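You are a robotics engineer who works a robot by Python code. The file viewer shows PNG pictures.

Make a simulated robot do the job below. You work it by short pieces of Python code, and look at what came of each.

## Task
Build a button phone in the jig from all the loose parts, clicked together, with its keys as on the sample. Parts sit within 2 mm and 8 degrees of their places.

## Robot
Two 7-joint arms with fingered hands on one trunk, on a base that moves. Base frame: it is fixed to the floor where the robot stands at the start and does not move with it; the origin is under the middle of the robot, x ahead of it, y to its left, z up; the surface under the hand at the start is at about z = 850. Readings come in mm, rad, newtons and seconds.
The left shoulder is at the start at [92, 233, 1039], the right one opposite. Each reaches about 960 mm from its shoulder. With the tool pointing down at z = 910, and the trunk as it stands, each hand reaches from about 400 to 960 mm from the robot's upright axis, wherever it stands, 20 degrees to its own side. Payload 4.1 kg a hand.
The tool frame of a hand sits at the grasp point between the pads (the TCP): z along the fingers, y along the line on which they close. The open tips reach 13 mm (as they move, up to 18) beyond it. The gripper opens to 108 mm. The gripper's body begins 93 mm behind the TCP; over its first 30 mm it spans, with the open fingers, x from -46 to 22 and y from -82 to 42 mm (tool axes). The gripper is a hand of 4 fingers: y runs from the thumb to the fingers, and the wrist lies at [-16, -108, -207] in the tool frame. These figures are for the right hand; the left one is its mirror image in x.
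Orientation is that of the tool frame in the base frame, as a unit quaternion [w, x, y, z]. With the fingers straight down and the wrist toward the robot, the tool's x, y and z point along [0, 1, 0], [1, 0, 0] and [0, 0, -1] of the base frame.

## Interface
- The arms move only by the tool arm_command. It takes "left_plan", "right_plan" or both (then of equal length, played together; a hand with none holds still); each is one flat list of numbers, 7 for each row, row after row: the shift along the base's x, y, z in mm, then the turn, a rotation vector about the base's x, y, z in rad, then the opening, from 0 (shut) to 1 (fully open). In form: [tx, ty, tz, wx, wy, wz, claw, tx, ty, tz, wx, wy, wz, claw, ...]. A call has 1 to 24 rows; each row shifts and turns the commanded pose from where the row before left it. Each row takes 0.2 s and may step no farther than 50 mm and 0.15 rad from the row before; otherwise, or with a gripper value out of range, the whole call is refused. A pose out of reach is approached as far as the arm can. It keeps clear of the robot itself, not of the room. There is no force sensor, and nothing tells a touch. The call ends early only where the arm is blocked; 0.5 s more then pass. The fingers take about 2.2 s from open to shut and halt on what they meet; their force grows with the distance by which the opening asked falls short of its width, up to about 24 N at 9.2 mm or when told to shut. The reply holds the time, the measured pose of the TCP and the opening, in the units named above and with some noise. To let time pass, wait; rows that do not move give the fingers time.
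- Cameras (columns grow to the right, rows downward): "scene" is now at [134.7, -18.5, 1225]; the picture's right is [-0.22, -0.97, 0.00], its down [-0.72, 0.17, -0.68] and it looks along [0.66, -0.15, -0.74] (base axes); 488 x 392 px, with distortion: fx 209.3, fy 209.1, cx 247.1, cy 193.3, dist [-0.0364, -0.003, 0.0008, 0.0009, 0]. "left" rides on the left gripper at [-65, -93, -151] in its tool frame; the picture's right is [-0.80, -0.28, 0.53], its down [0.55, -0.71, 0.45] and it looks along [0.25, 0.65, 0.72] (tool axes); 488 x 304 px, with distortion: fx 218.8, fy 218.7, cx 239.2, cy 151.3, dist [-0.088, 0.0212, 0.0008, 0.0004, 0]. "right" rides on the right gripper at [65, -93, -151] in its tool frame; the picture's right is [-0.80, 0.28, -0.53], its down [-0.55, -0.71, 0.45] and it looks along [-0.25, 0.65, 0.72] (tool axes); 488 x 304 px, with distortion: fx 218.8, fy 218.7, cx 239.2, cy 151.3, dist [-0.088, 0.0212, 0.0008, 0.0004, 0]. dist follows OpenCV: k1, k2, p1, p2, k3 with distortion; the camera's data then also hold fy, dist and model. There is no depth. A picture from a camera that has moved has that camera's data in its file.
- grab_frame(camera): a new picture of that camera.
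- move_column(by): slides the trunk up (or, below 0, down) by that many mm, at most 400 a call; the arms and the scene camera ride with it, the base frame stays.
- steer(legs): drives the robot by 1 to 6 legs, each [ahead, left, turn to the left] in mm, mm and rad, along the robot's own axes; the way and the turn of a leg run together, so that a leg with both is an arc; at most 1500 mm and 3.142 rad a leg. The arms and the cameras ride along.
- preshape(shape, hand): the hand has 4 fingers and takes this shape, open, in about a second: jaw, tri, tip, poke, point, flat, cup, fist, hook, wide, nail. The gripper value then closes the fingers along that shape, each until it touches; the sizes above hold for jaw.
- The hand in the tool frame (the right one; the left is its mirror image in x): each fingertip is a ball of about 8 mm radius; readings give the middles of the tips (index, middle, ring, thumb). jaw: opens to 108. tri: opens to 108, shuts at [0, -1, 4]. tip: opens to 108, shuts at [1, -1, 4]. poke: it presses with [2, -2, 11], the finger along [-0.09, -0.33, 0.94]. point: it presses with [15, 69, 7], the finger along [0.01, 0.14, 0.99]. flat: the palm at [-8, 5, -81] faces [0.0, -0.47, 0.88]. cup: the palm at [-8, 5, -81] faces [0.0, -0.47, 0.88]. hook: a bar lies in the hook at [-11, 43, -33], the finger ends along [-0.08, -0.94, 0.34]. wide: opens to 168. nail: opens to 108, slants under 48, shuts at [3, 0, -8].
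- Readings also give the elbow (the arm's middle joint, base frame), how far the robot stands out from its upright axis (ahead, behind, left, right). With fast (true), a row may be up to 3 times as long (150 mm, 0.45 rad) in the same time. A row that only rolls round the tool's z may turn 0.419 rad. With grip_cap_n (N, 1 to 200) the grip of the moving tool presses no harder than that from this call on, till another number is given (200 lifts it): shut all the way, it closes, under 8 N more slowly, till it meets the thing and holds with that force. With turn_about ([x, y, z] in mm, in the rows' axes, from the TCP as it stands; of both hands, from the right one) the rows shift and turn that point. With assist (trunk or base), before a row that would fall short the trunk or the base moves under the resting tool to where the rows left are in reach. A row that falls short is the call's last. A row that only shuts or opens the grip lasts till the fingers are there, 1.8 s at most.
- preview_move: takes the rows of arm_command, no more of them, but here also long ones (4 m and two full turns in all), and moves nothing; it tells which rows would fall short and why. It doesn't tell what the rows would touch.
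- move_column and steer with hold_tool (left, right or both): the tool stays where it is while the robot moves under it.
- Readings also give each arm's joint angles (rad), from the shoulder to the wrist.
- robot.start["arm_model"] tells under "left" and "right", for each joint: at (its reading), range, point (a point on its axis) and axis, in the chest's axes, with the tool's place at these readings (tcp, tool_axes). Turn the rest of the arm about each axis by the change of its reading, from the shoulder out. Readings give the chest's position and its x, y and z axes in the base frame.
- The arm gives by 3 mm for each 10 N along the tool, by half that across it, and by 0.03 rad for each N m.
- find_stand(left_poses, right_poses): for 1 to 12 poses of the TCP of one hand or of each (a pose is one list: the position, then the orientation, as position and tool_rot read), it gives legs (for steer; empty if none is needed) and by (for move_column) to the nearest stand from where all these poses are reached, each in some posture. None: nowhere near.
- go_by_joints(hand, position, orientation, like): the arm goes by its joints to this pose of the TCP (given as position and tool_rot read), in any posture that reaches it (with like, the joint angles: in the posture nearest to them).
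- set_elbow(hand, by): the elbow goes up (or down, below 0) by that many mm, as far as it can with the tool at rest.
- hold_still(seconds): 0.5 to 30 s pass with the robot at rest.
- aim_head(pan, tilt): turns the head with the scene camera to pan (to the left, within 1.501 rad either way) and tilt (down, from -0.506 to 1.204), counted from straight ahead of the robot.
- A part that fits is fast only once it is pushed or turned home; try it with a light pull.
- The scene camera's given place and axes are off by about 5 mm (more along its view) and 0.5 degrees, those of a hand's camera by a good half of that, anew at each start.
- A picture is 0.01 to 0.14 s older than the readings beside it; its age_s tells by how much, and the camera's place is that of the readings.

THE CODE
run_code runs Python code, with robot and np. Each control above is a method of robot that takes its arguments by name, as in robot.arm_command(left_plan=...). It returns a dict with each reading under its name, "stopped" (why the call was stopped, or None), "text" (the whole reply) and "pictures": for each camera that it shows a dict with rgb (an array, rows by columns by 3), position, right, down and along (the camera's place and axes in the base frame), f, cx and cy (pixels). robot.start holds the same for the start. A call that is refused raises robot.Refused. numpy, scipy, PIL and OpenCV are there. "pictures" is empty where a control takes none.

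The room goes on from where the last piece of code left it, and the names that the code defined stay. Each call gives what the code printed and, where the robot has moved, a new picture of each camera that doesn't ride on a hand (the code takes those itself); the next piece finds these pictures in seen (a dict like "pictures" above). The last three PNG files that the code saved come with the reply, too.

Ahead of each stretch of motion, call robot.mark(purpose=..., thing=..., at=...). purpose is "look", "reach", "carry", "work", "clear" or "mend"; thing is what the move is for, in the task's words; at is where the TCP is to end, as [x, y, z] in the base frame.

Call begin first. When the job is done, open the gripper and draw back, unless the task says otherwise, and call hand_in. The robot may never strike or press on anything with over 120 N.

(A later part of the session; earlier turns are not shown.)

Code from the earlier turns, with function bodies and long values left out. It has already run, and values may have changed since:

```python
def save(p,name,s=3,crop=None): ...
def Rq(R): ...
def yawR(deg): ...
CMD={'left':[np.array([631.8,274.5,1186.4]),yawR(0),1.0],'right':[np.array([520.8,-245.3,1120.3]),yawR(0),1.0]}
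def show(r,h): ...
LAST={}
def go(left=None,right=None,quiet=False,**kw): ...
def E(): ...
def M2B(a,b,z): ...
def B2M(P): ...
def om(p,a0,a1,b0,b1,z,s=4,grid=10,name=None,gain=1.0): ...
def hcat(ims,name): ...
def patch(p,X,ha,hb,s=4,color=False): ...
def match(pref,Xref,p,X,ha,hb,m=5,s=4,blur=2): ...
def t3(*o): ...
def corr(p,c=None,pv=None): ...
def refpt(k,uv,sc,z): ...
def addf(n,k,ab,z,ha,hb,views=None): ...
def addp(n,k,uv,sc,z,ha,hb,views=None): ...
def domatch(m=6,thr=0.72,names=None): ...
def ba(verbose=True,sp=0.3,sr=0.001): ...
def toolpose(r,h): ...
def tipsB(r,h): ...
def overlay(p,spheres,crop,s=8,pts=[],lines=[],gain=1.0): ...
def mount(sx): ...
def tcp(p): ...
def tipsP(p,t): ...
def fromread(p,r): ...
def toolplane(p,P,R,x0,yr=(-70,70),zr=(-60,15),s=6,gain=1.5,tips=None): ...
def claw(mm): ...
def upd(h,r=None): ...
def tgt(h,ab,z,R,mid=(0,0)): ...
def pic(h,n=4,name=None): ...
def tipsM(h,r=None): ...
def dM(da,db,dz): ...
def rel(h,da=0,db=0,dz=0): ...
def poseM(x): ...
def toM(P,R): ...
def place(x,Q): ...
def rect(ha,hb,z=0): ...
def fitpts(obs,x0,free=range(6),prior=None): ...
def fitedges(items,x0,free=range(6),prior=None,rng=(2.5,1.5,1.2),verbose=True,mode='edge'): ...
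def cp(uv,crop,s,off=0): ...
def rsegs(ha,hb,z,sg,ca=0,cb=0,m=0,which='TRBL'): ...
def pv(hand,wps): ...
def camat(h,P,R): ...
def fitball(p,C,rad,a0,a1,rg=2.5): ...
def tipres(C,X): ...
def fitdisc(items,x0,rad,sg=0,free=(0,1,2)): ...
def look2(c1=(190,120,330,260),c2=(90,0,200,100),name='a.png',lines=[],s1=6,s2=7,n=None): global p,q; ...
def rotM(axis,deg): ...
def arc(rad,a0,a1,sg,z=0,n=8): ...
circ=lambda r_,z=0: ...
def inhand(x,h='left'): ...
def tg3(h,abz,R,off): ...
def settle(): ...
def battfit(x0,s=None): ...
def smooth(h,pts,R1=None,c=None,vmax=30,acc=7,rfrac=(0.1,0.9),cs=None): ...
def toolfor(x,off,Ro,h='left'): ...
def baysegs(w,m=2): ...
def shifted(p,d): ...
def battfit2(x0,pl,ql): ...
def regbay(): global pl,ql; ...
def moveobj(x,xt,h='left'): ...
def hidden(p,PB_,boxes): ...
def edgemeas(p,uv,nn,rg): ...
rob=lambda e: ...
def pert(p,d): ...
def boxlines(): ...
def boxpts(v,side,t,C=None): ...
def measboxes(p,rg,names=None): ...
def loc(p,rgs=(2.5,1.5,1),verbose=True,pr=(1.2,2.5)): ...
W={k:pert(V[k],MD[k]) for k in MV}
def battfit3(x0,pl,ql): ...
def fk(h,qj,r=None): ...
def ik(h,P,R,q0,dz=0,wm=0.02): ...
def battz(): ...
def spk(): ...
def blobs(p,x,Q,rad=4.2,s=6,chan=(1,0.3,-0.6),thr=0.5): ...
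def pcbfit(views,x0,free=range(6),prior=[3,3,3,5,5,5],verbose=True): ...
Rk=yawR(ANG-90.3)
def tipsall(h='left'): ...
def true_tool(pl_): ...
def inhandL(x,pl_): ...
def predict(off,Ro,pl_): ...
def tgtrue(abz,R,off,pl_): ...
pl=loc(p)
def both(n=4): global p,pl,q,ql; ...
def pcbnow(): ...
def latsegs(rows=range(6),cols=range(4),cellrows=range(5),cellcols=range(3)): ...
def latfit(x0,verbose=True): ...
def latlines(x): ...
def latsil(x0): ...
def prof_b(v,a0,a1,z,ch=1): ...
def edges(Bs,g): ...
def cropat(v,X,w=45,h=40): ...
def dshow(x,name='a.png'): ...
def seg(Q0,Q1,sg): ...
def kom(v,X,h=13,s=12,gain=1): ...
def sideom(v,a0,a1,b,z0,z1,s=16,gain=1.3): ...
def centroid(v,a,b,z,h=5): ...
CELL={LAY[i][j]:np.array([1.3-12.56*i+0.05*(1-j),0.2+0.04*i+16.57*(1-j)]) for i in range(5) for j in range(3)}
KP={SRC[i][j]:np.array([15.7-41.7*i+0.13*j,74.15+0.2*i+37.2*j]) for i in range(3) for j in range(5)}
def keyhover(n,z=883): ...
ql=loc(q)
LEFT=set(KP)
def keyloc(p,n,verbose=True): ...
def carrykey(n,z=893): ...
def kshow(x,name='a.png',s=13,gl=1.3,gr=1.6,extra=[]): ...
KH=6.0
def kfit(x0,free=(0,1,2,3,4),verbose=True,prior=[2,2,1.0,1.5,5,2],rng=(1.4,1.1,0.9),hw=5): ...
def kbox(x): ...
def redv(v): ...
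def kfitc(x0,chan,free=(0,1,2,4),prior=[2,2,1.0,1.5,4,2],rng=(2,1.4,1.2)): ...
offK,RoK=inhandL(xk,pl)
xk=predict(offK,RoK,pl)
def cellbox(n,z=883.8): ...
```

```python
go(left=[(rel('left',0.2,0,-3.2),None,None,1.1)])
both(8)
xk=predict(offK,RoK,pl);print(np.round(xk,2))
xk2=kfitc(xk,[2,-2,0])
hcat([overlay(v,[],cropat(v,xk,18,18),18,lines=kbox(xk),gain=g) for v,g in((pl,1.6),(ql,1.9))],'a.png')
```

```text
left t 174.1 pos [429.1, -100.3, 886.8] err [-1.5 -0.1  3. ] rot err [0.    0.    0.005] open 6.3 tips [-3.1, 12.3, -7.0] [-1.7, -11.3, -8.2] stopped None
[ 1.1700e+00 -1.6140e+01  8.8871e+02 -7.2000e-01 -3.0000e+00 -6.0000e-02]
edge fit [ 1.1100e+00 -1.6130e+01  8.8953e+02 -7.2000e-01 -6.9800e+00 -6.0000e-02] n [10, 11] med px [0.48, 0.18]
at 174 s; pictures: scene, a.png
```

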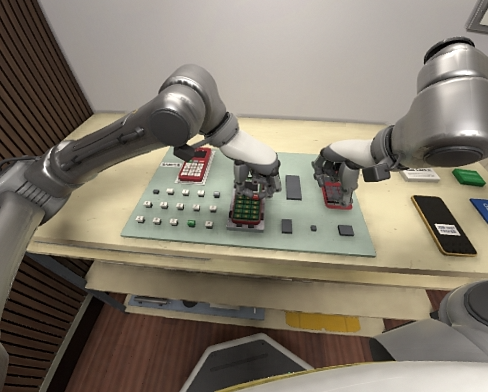

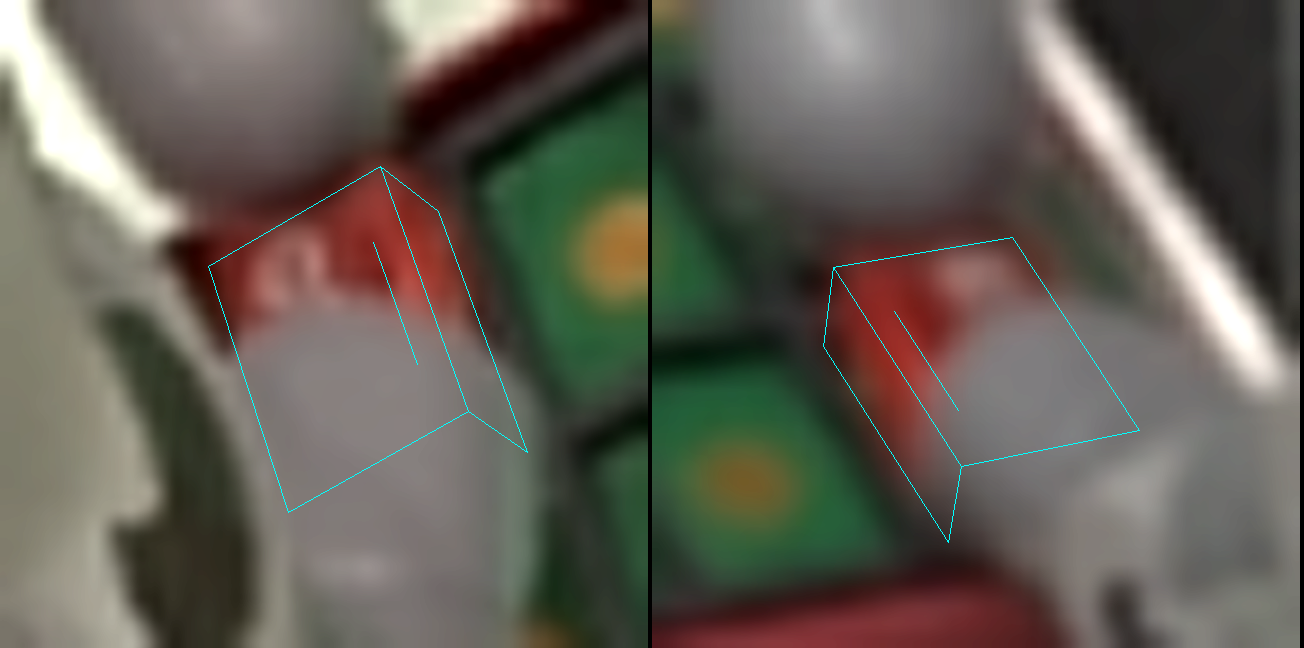

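```python
robot.mark(purpose='work',thing='key END',at=rel('left',0,0,0).tolist())
go(left=[(rel('left',0,0,-3.0),None,None,1.5)])
both(8)
xk=predict(offK,RoK,pl);print(np.round(xk,2))
xk2=kfitc(xk+[0,0,1,0,0,0],[2,-2,0])
hcat([overlay(v,[],cropat(v,xk,18,18),18,lines=kbox(xk2),gain=g) for v,g in((pl,1.6),(ql,1.9))],'a.png')
```

```text
left t 175.0 pos [429.4, -100.9, 884.7] err [-1.2 -0.7  3.9] rot err [0.    0.    0.005] open 7.3 tips [-3.2, 12.2, -8.2] [-1.7, -11.3, -8.2] stopped None
[ 1.2400e+00 -1.6050e+01  8.8653e+02 -7.2000e-01 -2.9700e+00 -1.0000e-01]
edge fit [ 1.010e+00 -1.602e+01  8.879e+02 -7.200e-01 -5.960e+00 -1.000e-01] n [11, 12] med px [0.23, 0.2]
at 175 s; pictures: scene, a.png
```

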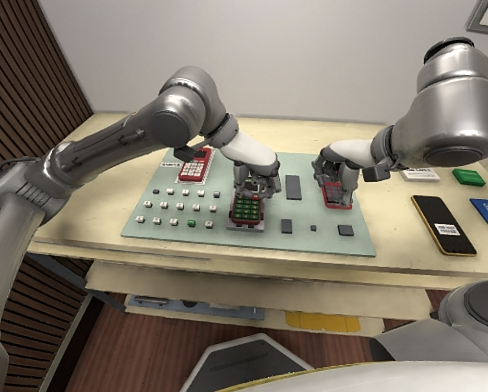

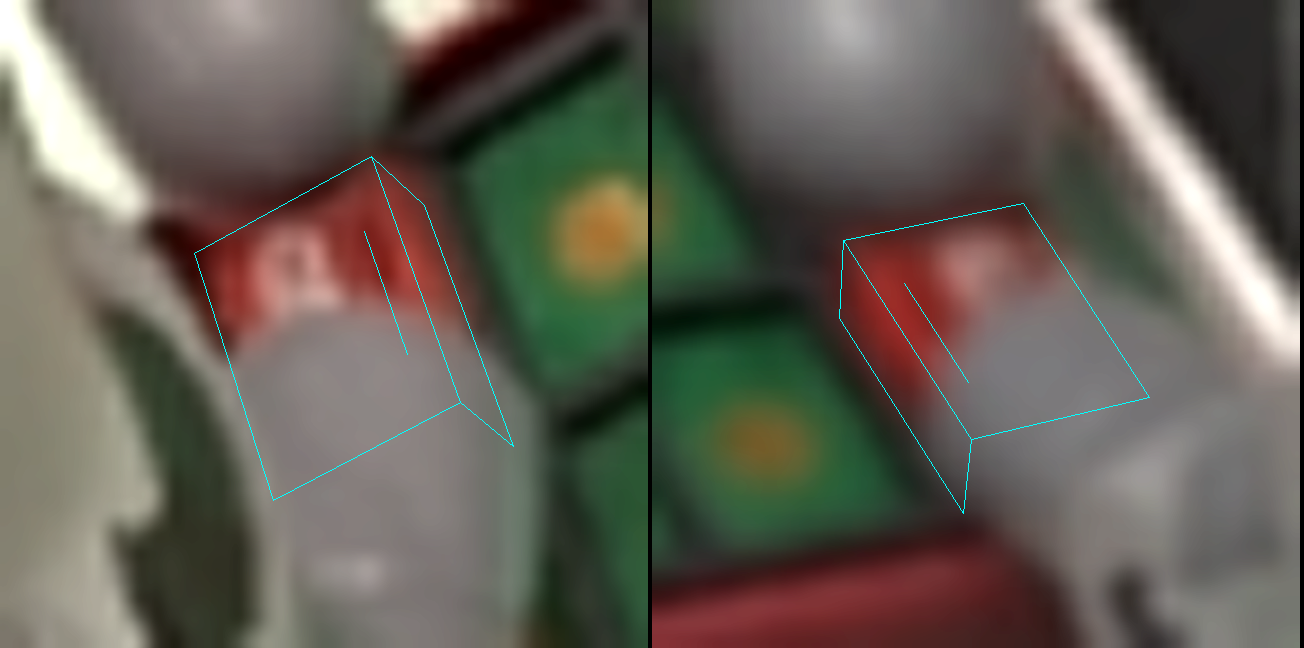

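```python
go(left=[(None,None,0),(rel('left',0,0,5.5),None,None,1.9)],grip_cap_n=1.5)
both(8)
xk=predict(offK,RoK,pl);print(np.round(xk,2))
xk2=kfitc(np.array([1.2,-16.1,888.3,-0.3,0,0]),[2,-2,0],free=(0,1,2))
hcat([overlay(v,[],cropat(v,xk,18,18),18,lines=kbox(xk2),gain=g) for v,g in((pl,1.6),(ql,1.9))],'a.png')
```

```text
left t 176.3 pos [429.8, -100.6, 887.5] err [-0.8 -0.4  1.2] rot err [ 0.002 -0.     0.001] open 4.5 tips [-2.8, 12.5, -7.3] [-1.7, -11.3, -8.2] stopped None
[ 1.3200e+00 -1.5390e+01  8.8941e+02 -7.7000e-01 -2.9100e+00 -1.0000e-02]
edge fit [ 1.3000e+00 -1.6240e+01  8.8995e+02 -3.0000e-01  0.0000e+00  0.0000e+00] n [11, 11] med px [0.22, 0.24]
at 176 s; pictures: scene, a.png
```

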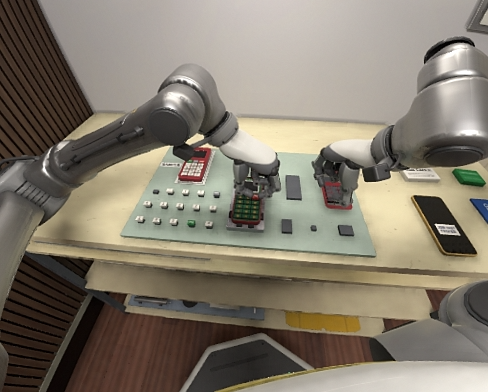

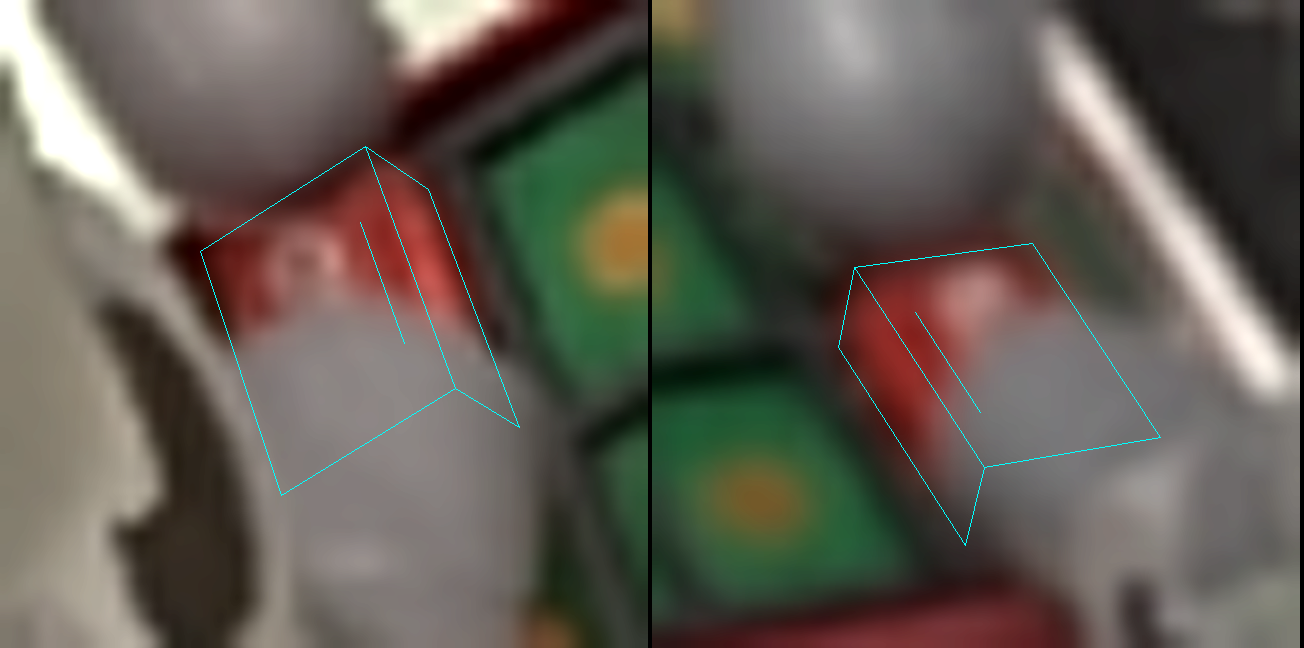

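```python
robot.mark(purpose='mend',thing='key END',at=rel('left',0,0,0).tolist())
go(left=[(None,None,0),(rel('left',0,0,2.5),None,None,2.5),(rel('left',0,0,-1.3),None,None,1.3)],grip_cap_n=4)
both(6)
xk2=kfitc(np.array([1.2,-16.1,889.5,-0.3,0,0]),[2,-2,0],free=(0,1,2))
go(left=[(None,None,12/108),(None,None,None),(rel('left',0,0,7),None,None,3.5)])
both(8)
xk2=kfitc(np.array([1.2,-16.1,889.3,-0.3,0,0]),[2,-2,0],free=(0,1,2))
hcat([overlay(v,[],cropat(v,xk2,18,18),18,lines=kbox(xk2),gain=g) for v,g in((pl,1.4),(ql,1.7))],'a.png')
print(B2M(true_tool(pl)[0]))
```

```text
left t 177.8 pos [428.7, -100.4, 886.2] err [-1.9 -0.2  1.2] rot err [ 0.002 -0.     0.001] open 5.4 tips [-2.8, 12.5, -7.3] [-2.0, -11.9, -7.2] stopped None
edge fit [ 6.4000e-01 -1.6240e+01  8.8979e+02 -3.0000e-01  0.0000e+00  0.0000e+00] n [9, 11] med px [0.15, 0.34]
left t 179.5 pos [427.8, -101.0, 892.9] err [-2.8 -0.8  0.9] rot err [ 0.002 -0.002  0.001] open 12.0 tips [-1.9, 13.8, -6.2] [-1.2, -14.9, -8.7] stopped None
edge fit [ 1.2300e+00 -1.6540e+01  8.8851e+02 -3.0000e-01  0.0000e+00  0.0000e+00] n [10, 12] med px [0.09, 0.37]
[  1.60751997 -16.5603901  892.71052088]
at 180 s; pictures: scene, a.png
```

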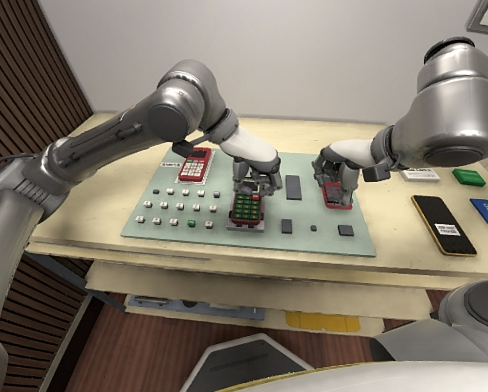

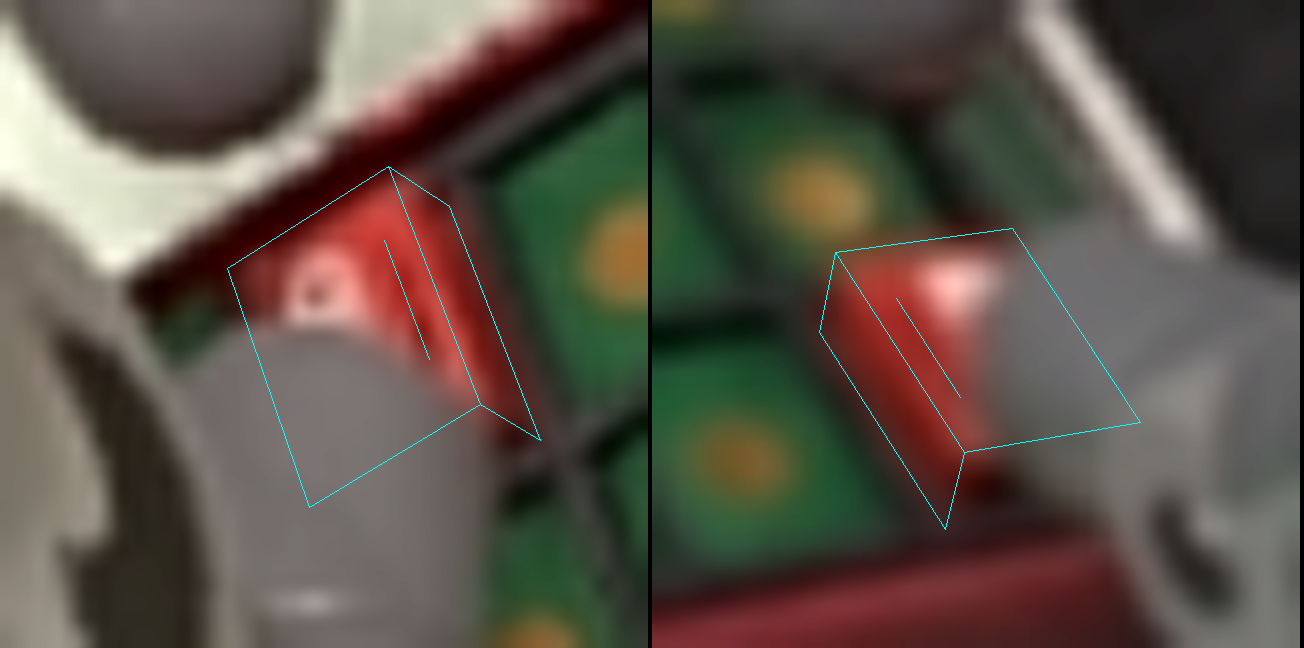

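```python
W['Lk0']=pl;W['Rk0']=ql
robot.mark(purpose='work',thing='key END',at=M2B(3.3,-16.3,887).tolist())
Pp=tgtrue((1.25,-16.3,891.5),Rk,[-2.2,0.3,0],pl)
go(left=[(Pp,None,0.0),(None,None,None),(Pp+[0,0,-3],None,None,3),(Pp+[0,0,-8.5],None,None,1.9)],grip_cap_n=3)
both(8);W['Lk1']=pl;W['Rk1']=ql
print(B2M(true_tool(pl)[0]))
xs=np.array([1.25,-16.35,888.0,-0.2,0,0])
hcat([overlay(v,[],cropat(v,xs,18,18),18,lines=kbox(xs),gain=g) for v,g in((pl,1.4),(ql,1.7))],'a.png')
```

```text
left t 181.1 pos [430.0, -101.2, 885.5] err [-2.5 -1.   3.2] rot err [0.    0.    0.005] open 0.0 tips [-3.7, 4.7, -8.9] [-1.4, -8.5, -8.8] stopped None
[  3.25153694 -16.38882528 886.44060314]
at 181 s; pictures: scene, a.png
```

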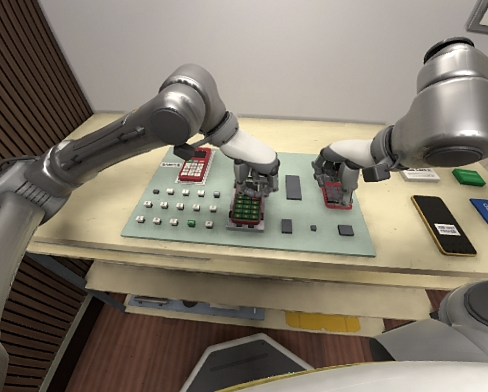

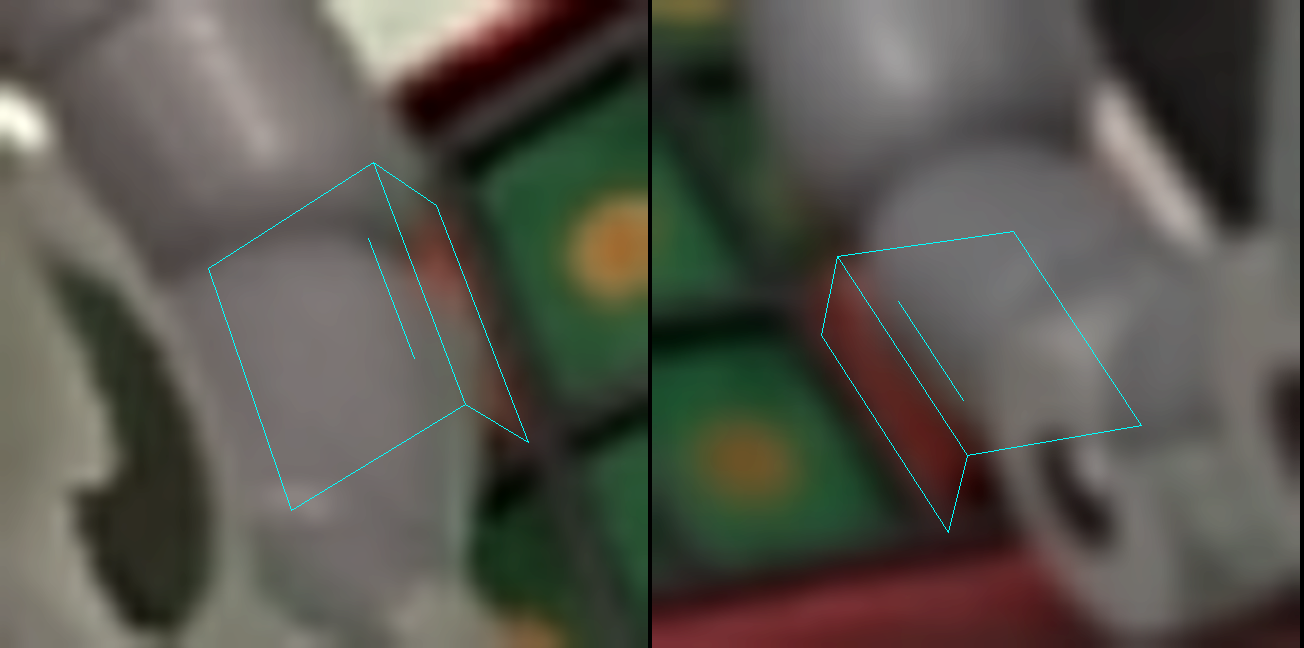

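```python
go(left=[(rel('left',0,0,-2.0),None,None,2)])
keyhover('CALL')
p=pic('left',6);q=pic('right',8);ql=loc(q);W['Rk2']=ql
pl=loc(p)
hcat([overlay(v,[],cropat(v,xs,18,18),18,lines=kbox(xs),gain=g) for v,g in((W['Rk0'],1.7),(ql,1.2))],'a.png')
hcat([om(v,-12,14,-30,-2,888,s=18,grid=5,gain=g) for v,g in((W['Rk0'],1.7),(ql,1.2),(pl,1))],'b.png')
save(p,'l.png',2)
```

```text
left t 181.6 pos [430.0, -101.3, 885.1] err [-2.5 -1.1  4.8] rot err [-0.002  0.     0.005] open 0.0 tips [-3.7, 4.7, -8.9] [-1.4, -8.5, -8.8] stopped None
left t 183.8 pos [403.5, 41.9, 882.7] err [-1.   0.2  0.7] rot err [0.    0.    0.005] open 15.8 tips [-1.7, 17.2, -6.8] [-1.4, -17.0, -8.9] stopped None
right loc [1.7, 1.2, 0.1, -0.2, -0.3, -0.7] n 159 med 0.1 shift at jig [1.47 1.72]
left loc [-0.6, -0.4, -0.2, 0.2, 0.6, 0.4] n 114 med 0.13 shift at jig [-0.7  -0.16]
at 184 s; pictures: scene, a.png, b.png, l.png
```

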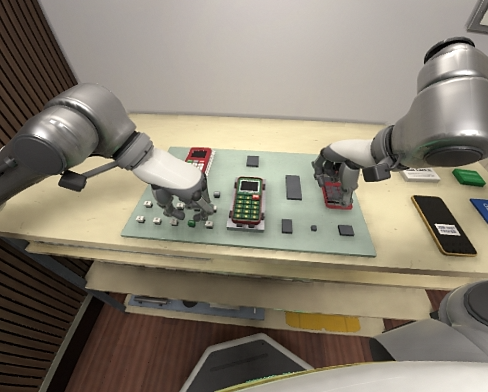

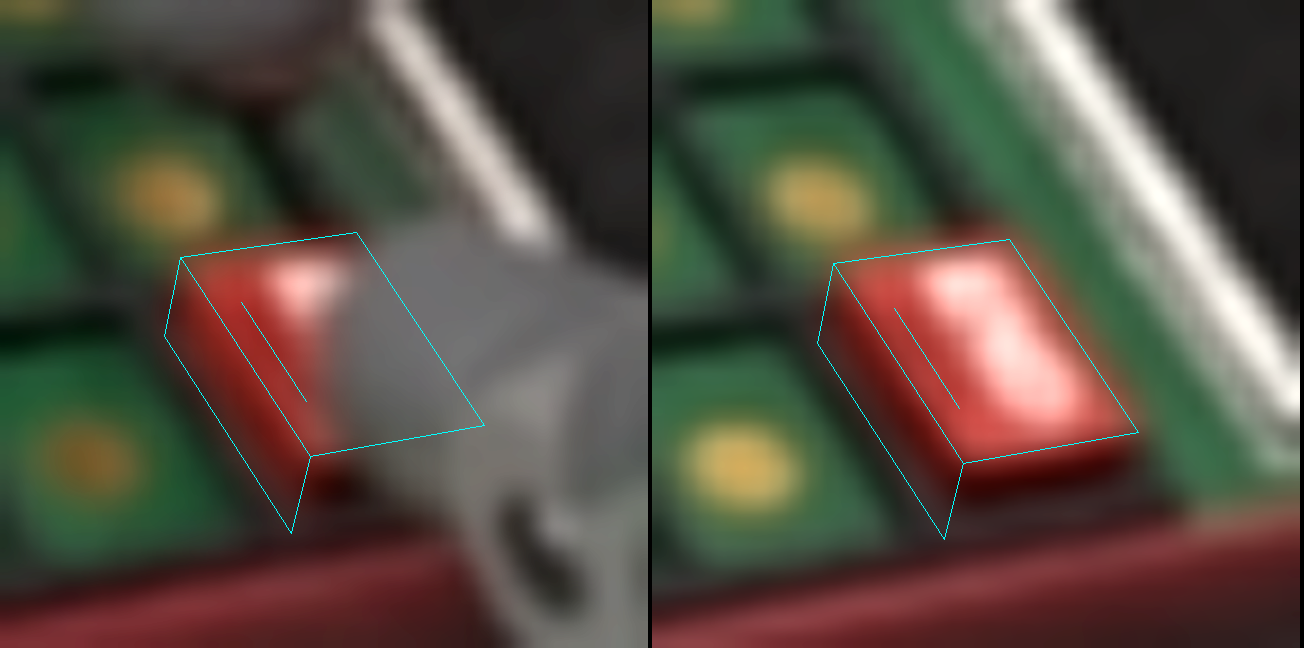

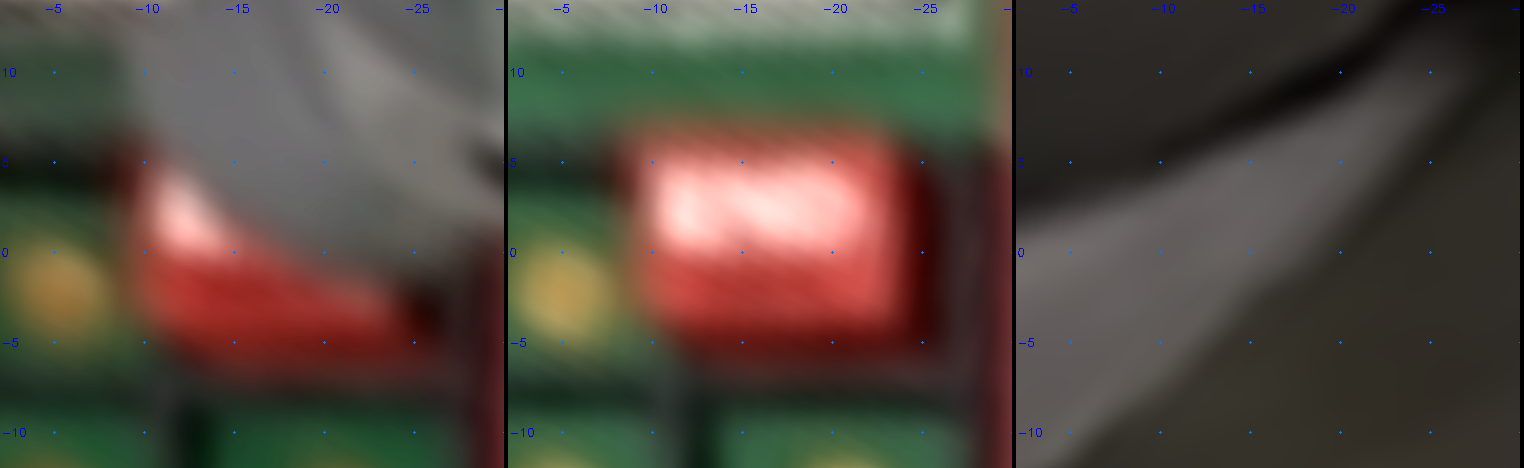

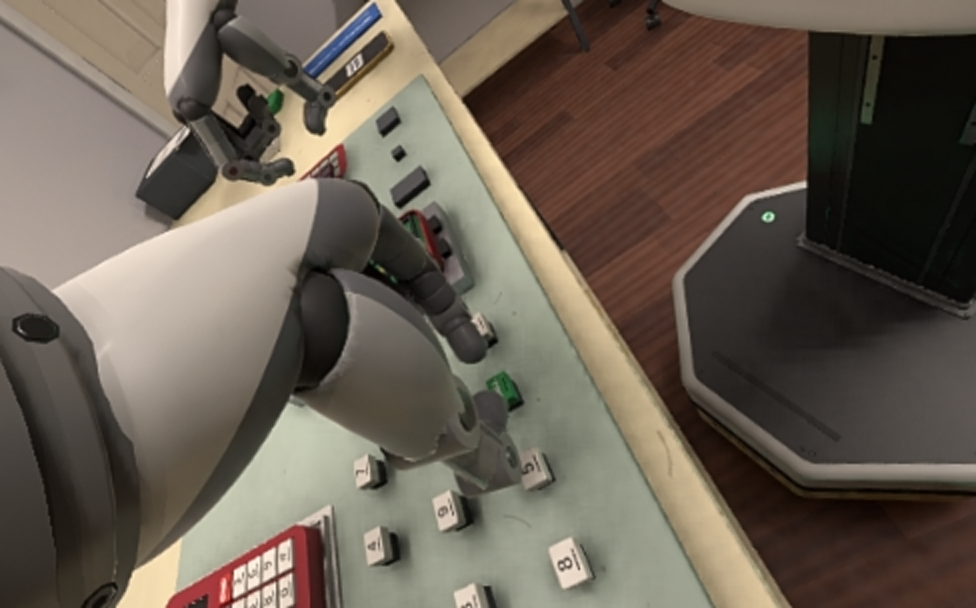

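```python
MID=[-1.6,-0.2,0]
def keyown(p,n,x0=None):
    x0=np.array([*KP[n],873.7,-0.2,0,0]) if x0 is None else x0
    sg=0 if n in('END','CALL','MENU') else -1
    own=[([5,-2,0],[5,-6,0],sg),([4,-7,0],[-4,-7,0],sg),([-5,-6,0],[-5,3,0],sg)]
    return fitedges([(p,own,1)],x0,free=[0,1],prior=[2,2,1,1,1,1],rng=(1.8,1.2))
x1=keyown(p,'CALL')
hcat([overlay(p,[],[225,165,285,225],12,lines=kbox(x1),gain=1.3)],'a.png')
print(B2M(LAST['r']['left_position']))
```

```text
edge fit [-6.7120e+01  1.1191e+02  8.7370e+02 -2.0000e-01  0.0000e+00  0.0000e+00] n [10] med px [0.1]
[-65.29096736 111.79486713 882.7       ]
at 184 s; pictures: a.png
```

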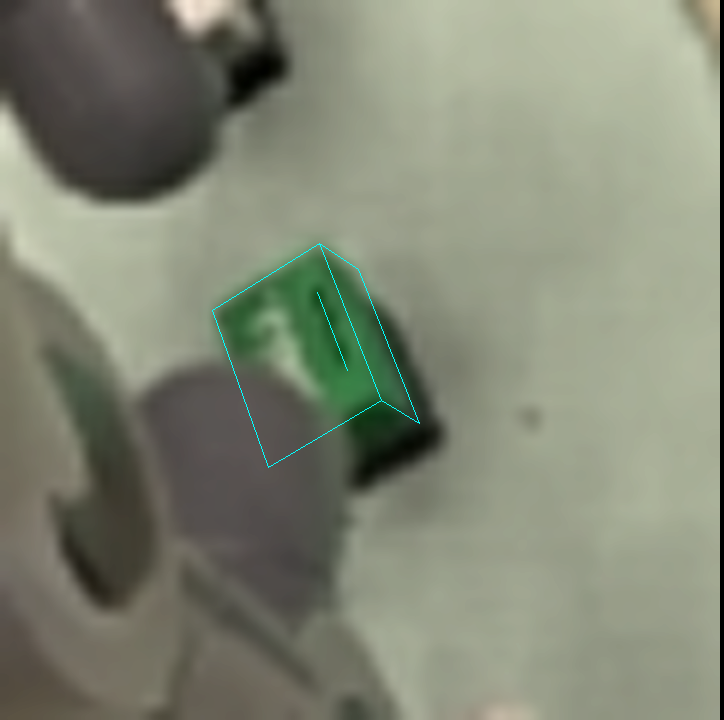

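```python
KD={}
def keygrab(n,x1,zg=871.4,cap=5):
    global p
    P=np.array(LAST['r']['left_position']); d=M2B(x1[0],x1[1],zg)-Rk.apply(MID)-P; d[2]-=0.6
    P1=CMD['left'][0]+d
    go(left=[(P1+[0,0,4],None,None,8),(P1,None,None,2)])
    p0=pic('left',6); r0=LAST['r']
    xo=keyown(p0,n,np.array(x1)); Pt,Rt=toolpose(r0,'left'); o0=Rt.inv().apply(M2B(*xo[:3])-Pt)
    go(left=[(None,None,0),(None,None,0)],grip_cap_n=cap)
    p1=pic('left',6); r1=LAST['r']
    robot.mark(purpose='carry',thing='key '+n,at=M2B(CELL[n][0]+1,CELL[n][1],886).tolist())
    go(left=[(rel('left',0,0,4),None,None,4),(rel('left',0,0,12),None,None,8)])
    p2=pic('left',6); r2=LAST['r']
    KD[n]=dict(p0=p0,p1=p1,p2=p2,r0=r0,r1=r1,r2=r2,xo=xo,o0=o0)
    print('in hand before shutting',np.round(o0,2))
    ims=[]
    for v,r in((p0,r0),(p1,r1),(p2,r2)):
        Pt,Rt=toolpose(r,'left'); x=np.r_[B2M(Pt+Rt.apply(o0)),-0.2,0,0]
        ims.append(overlay(v,[],[228,170,262,204],13,lines=kbox(x),gain=1.4))
    hcat(ims,'g.png')
    return r2['left_opening']
op=keygrab('CALL',x1)
if op>2.5:
    LEFT.discard('CALL');carrykey('CALL');both(8)
    Rk0=Rk.inv()*poseM([0,0,0,-0.2,0,0])[1]
    xk=predict(KD['CALL']['o0'],Rk0,pl);print(np.round(xk,2),B2M(true_tool(pl)[0]))
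    hcat([overlay(v,[],cropat(v,xk,18,18),18,lines=kbox(xk),gain=g) for v,g in((pl,1.6),(ql,1.9))],'a.png')
```

```text
left t 184.7 pos [402.5, 42.9, 870.2] err [-1.7  1.2  0.1] rot err [0.    0.    0.003] open 15.8 tips [-1.7, 17.2, -6.8] [-1.4, -17.0, -8.9] stopped None
edge fit [-6.6810e+01  1.1279e+02  8.7370e+02 -2.0000e-01  0.0000e+00  0.0000e+00] n [11] med px [0.1]
left t 186.2 pos [402.6, 42.8, 870.7] err [-1.6  1.1  0.6] rot err [0.    0.    0.003] open 5.2 tips [-3.8, 11.4, -5.7] [-0.6, -13.5, -8.2] stopped None
left t 187.0 pos [403.5, 42.2, 882.5] err [-0.7  0.5  0.4] rot err [0.    0.    0.003] open 4.6 tips [-3.8, 11.4, -5.7] [-0.6, -13.5, -8.2] stopped None
in hand before shutting [-0.27 -0.35 -3.5 ]
left t 189.3 pos [440.0, -70.7, 893.7] err [-1.2 -1.3  1.7] rot err [ 0.002 -0.002  0.001] open 4.5 tips [-3.8, 11.4, -5.7] [-0.6, -13.5, -8.2] stopped None
[ 2.2200e+00  1.6680e+01  8.9731e+02 -7.0000e-02 -4.0000e-02  1.7000e-01] [  2.48513278  16.34661519 893.81408901]
at 189 s; pictures: scene, g.png, a.png
```

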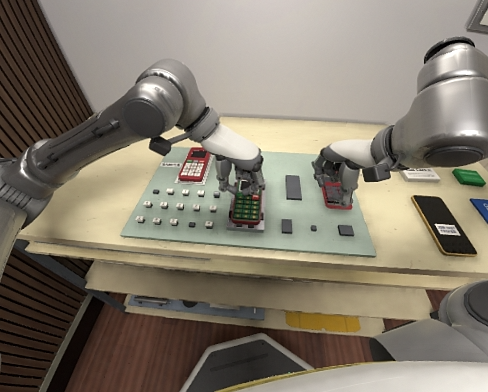

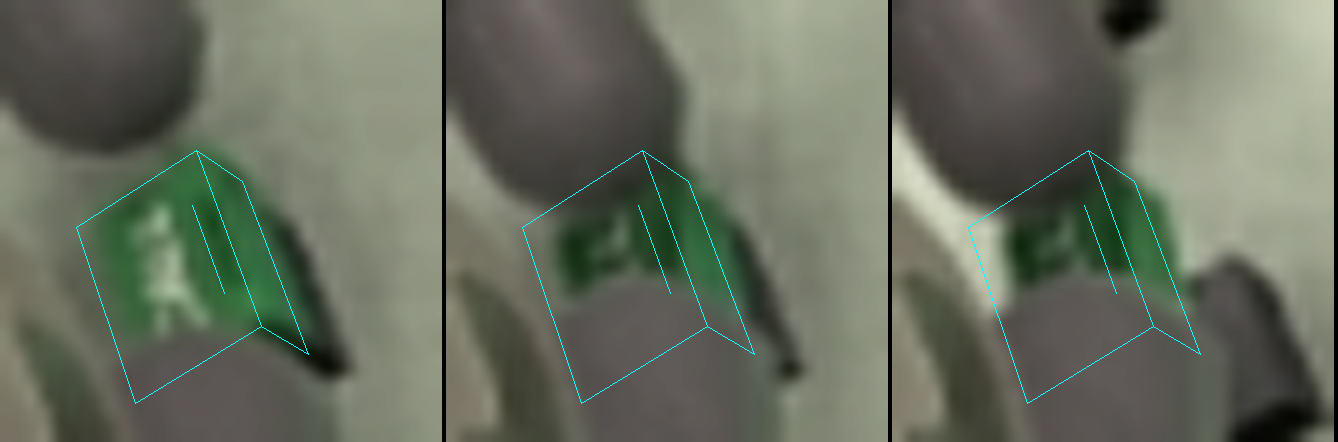

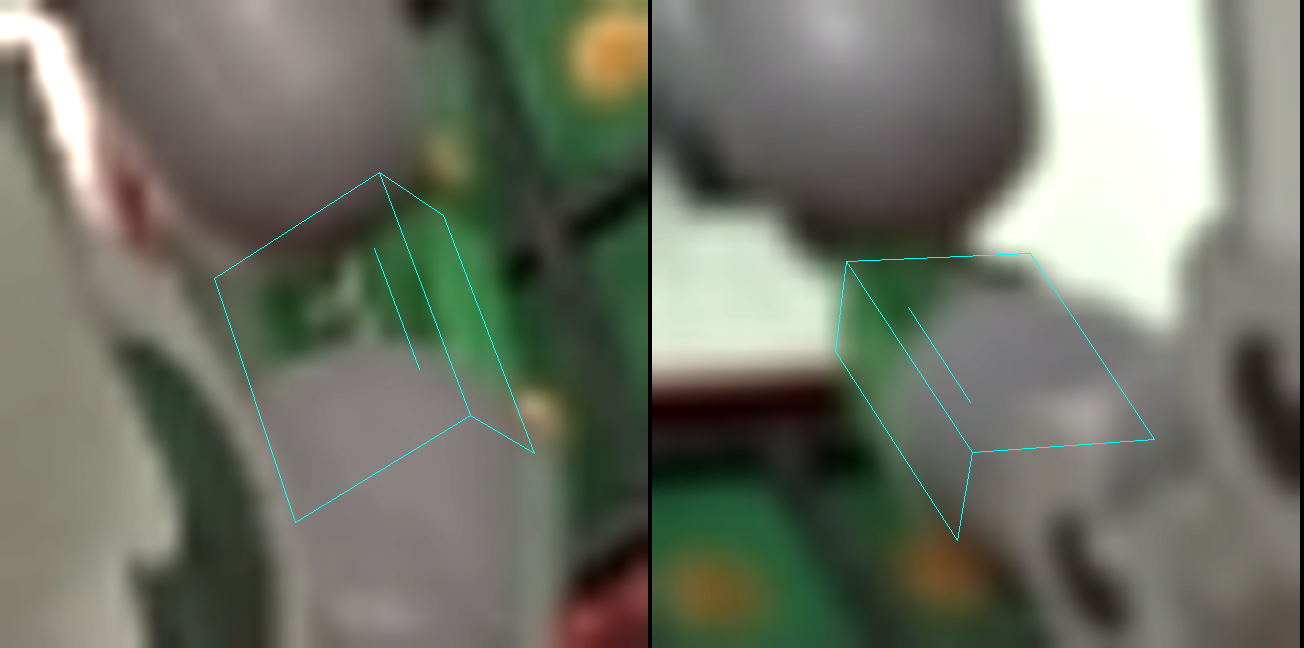

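```python
cl=cropat(pl,xk,18,18);cr=cropat(ql,xk,18,18)
x2=fitpts([(pl,[5,-7,0],cp((250,293),cl,18),1),(pl,[-5,-7,0],cp((415,190),cl,18),1),(pl,[-5,-7,-6.3],cp((472,228),cl,18),1),(ql,[-5,7,0],cp((845,245),cr,18,652),1),(ql,[-5,7,-6.3],cp((838,340),cr,18,652),1)],xk,free=[0,1,2],prior=[3,3,3,3,3,3])
KH=6.4
a=dict(pl);b=dict(ql);a['chan']=[-1,2,-1];b['chan']=[-1,2,-1]
sL=[([5,-3,0],[5,-6,0],-1),([-5,-6,-KH],[-5,-1,-KH],-1),([4.5,-7,0],[-4.5,-7,0],-1)]
sR=[([-4,7,0],[2,7,0],-1),([-5,3,-KH],[-5,6,-KH],-1),([-5,7,-KH+.5],[-5,7,-.5],-1)]
x3=fitedges([(a,sL,1),(b,sR,1)],x2,free=(0,1,2,4),prior=[2,2,1,1.5,4,2],rng=(1.4,1.2))
hcat([overlay(v,[],c,18,lines=kbox(x2),gain=g) for v,g,c in((pl,1.6,cl),(ql,1.9,cr))],'a.png')
def chv(v,ch,k=2,o=60):
    w=dict(v);im=v['rgb'].astype(float);r=np.clip(im@np.array(ch,float)*k+o,0,255).astype(np.uint8);w['rgb']=np.dstack([r,r,r]);return w
hcat([overlay(chv(v,[-1,2,-1],2,30),[],c,18,lines=kbox(x3)) for v,g,c in((pl,1.6,cl),(ql,1.9,cr))],'b.png')
print(inhandL(x2,pl)[0],inhandL(x3,pl)[0])
```

```text
fit [ 1.800e+00  1.780e+01  8.968e+02 -1.000e-01 -0.000e+00  2.000e-01] res [-1.   0.2 -0.9 -0.  -0.4  0.3 -0.9  0.5 -1.2  0.6 -0.1  0.4 -0.2  0.
  0.   0. ]
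edge fit [ 1.0300e+00  1.8350e+01  8.9656e+02 -7.0000e-02 -3.3000e+00  1.7000e-01] n [10, 5] med px [0.1, 0.35]
[-0.67969526 -1.42565059 -2.95785119] [-1.46303582 -2.00940922 -2.74299403]
at 189 s; pictures: a.png, b.png
```

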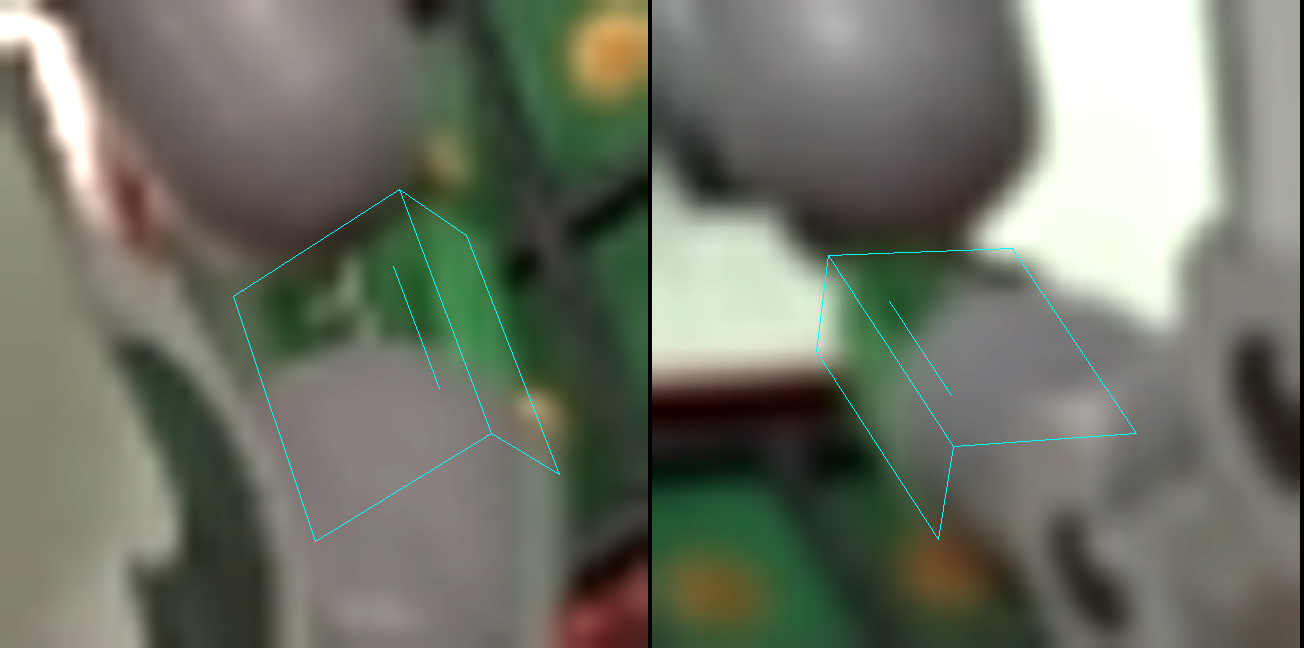

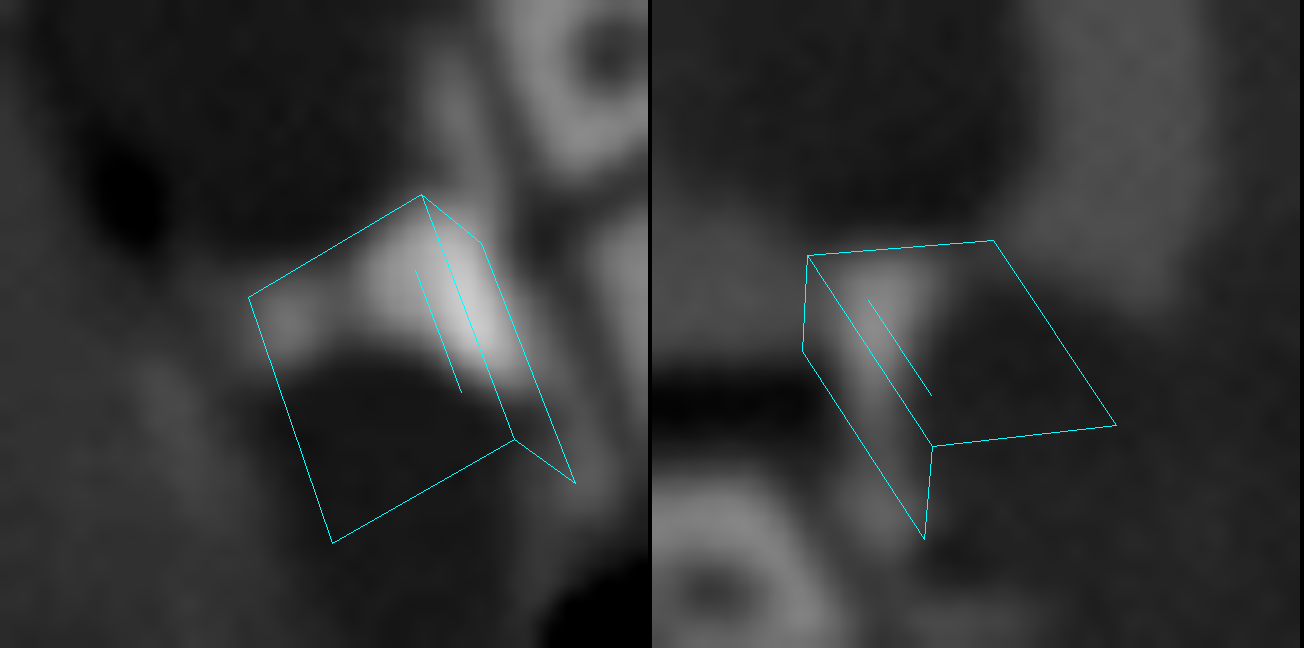

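```python
xk=np.array([1.5,17.8,896.9,-1.5,-2,0]);offK,RoK=inhandL(xk,pl)
go(left=[(rel('left',-0.3,-1.1,-6.0),None,None,3)])
both(8)
xk=predict(offK,RoK,pl);print(np.round(xk,2))
hcat([overlay(v,[],cropat(v,xk,18,18),18,lines=kbox(xk),gain=g) for v,g in((pl,1.6),(ql,1.9))],'a.png')
hcat([overlay(v,[],cropat(v,xk,18,18),18,lines=cellbox('CALL')+cellbox('1'),gain=g) for v,g in((pl,1.9),(ql,2.2))],'b.png')
```

```text
left t 190.1 pos [439.3, -70.9, 888.0] err [-1.3 -0.5  2. ] rot err [-0.    -0.002  0.001] open 4.5 tips [-3.8, 11.4, -5.7] [-0.6, -13.5, -8.2] stopped None
[ 1.2900e+00  1.6290e+01  8.9074e+02 -1.4700e+00 -2.0400e+00 -8.0000e-02]
at 190 s; pictures: scene, a.png, b.png
```

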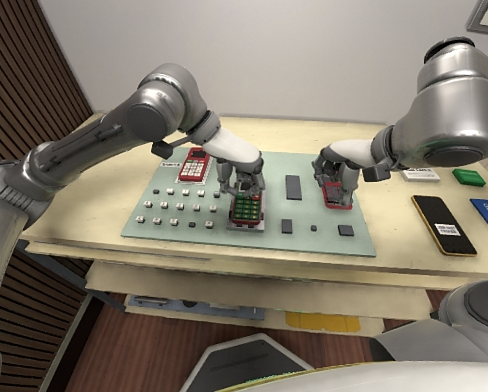

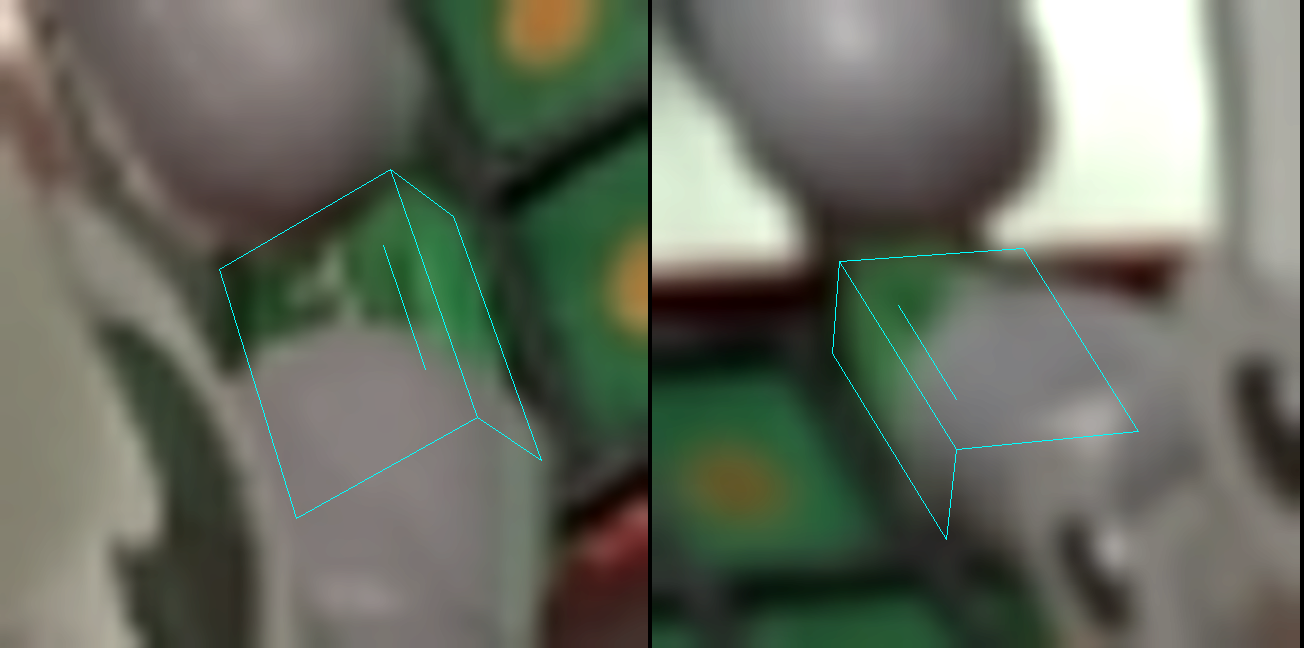

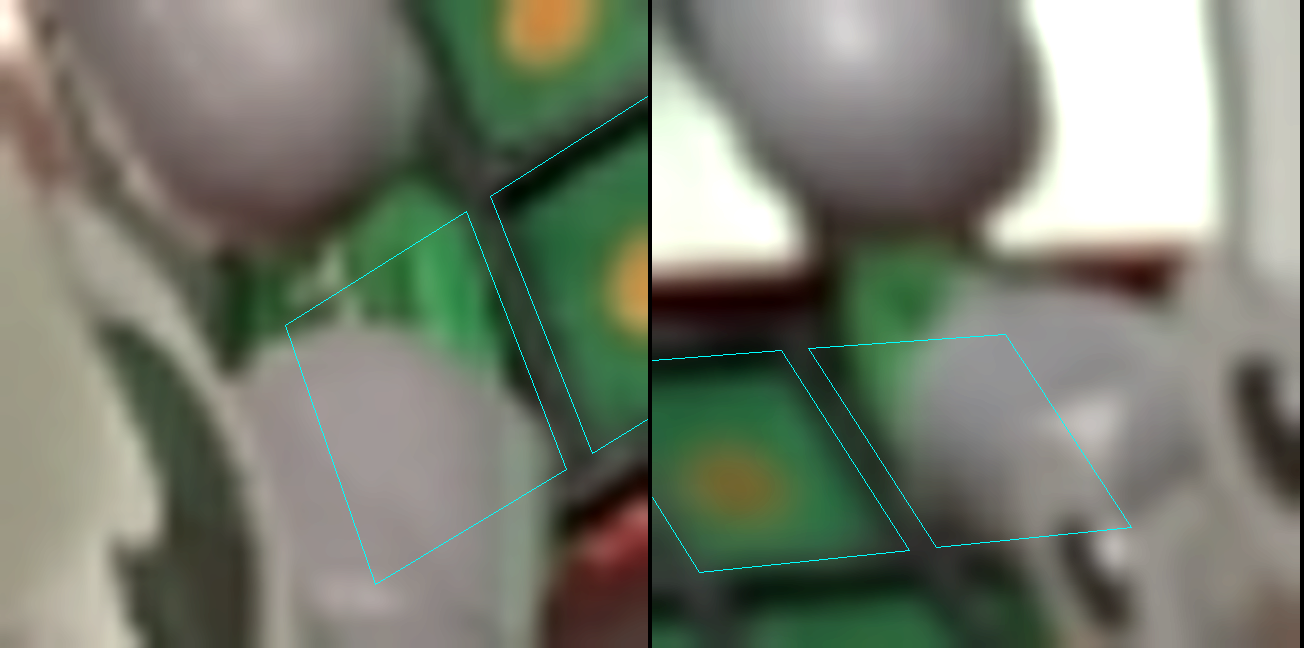

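```python
go(left=[(rel('left',0,0.1,-4.4),None,None,1.1)])
both(8)
xk=predict(offK,RoK,pl);print(np.round(xk,2))
xs=np.array([*CELL['CALL'],888.0,-0.2,0,0])
hcat([overlay(v,[],cropat(v,xs,18,18),18,lines=kbox(xs),gain=g) for v,g in((pl,1.6),(ql,1.9))],'a.png')
```

```text
left t 191.2 pos [440.6, -70.0, 886.1] err [-0.1  0.3  4.5] rot err [-0.    -0.002  0.005] open 5.5 tips [-3.3, 10.2, -7.4] [-0.6, -12.9, -8.8] stopped None
[ 1.6400e+00  1.6270e+01  8.8893e+02 -1.4000e+00 -2.0400e+00 -1.3000e-01]
at 191 s; pictures: scene, a.png
```

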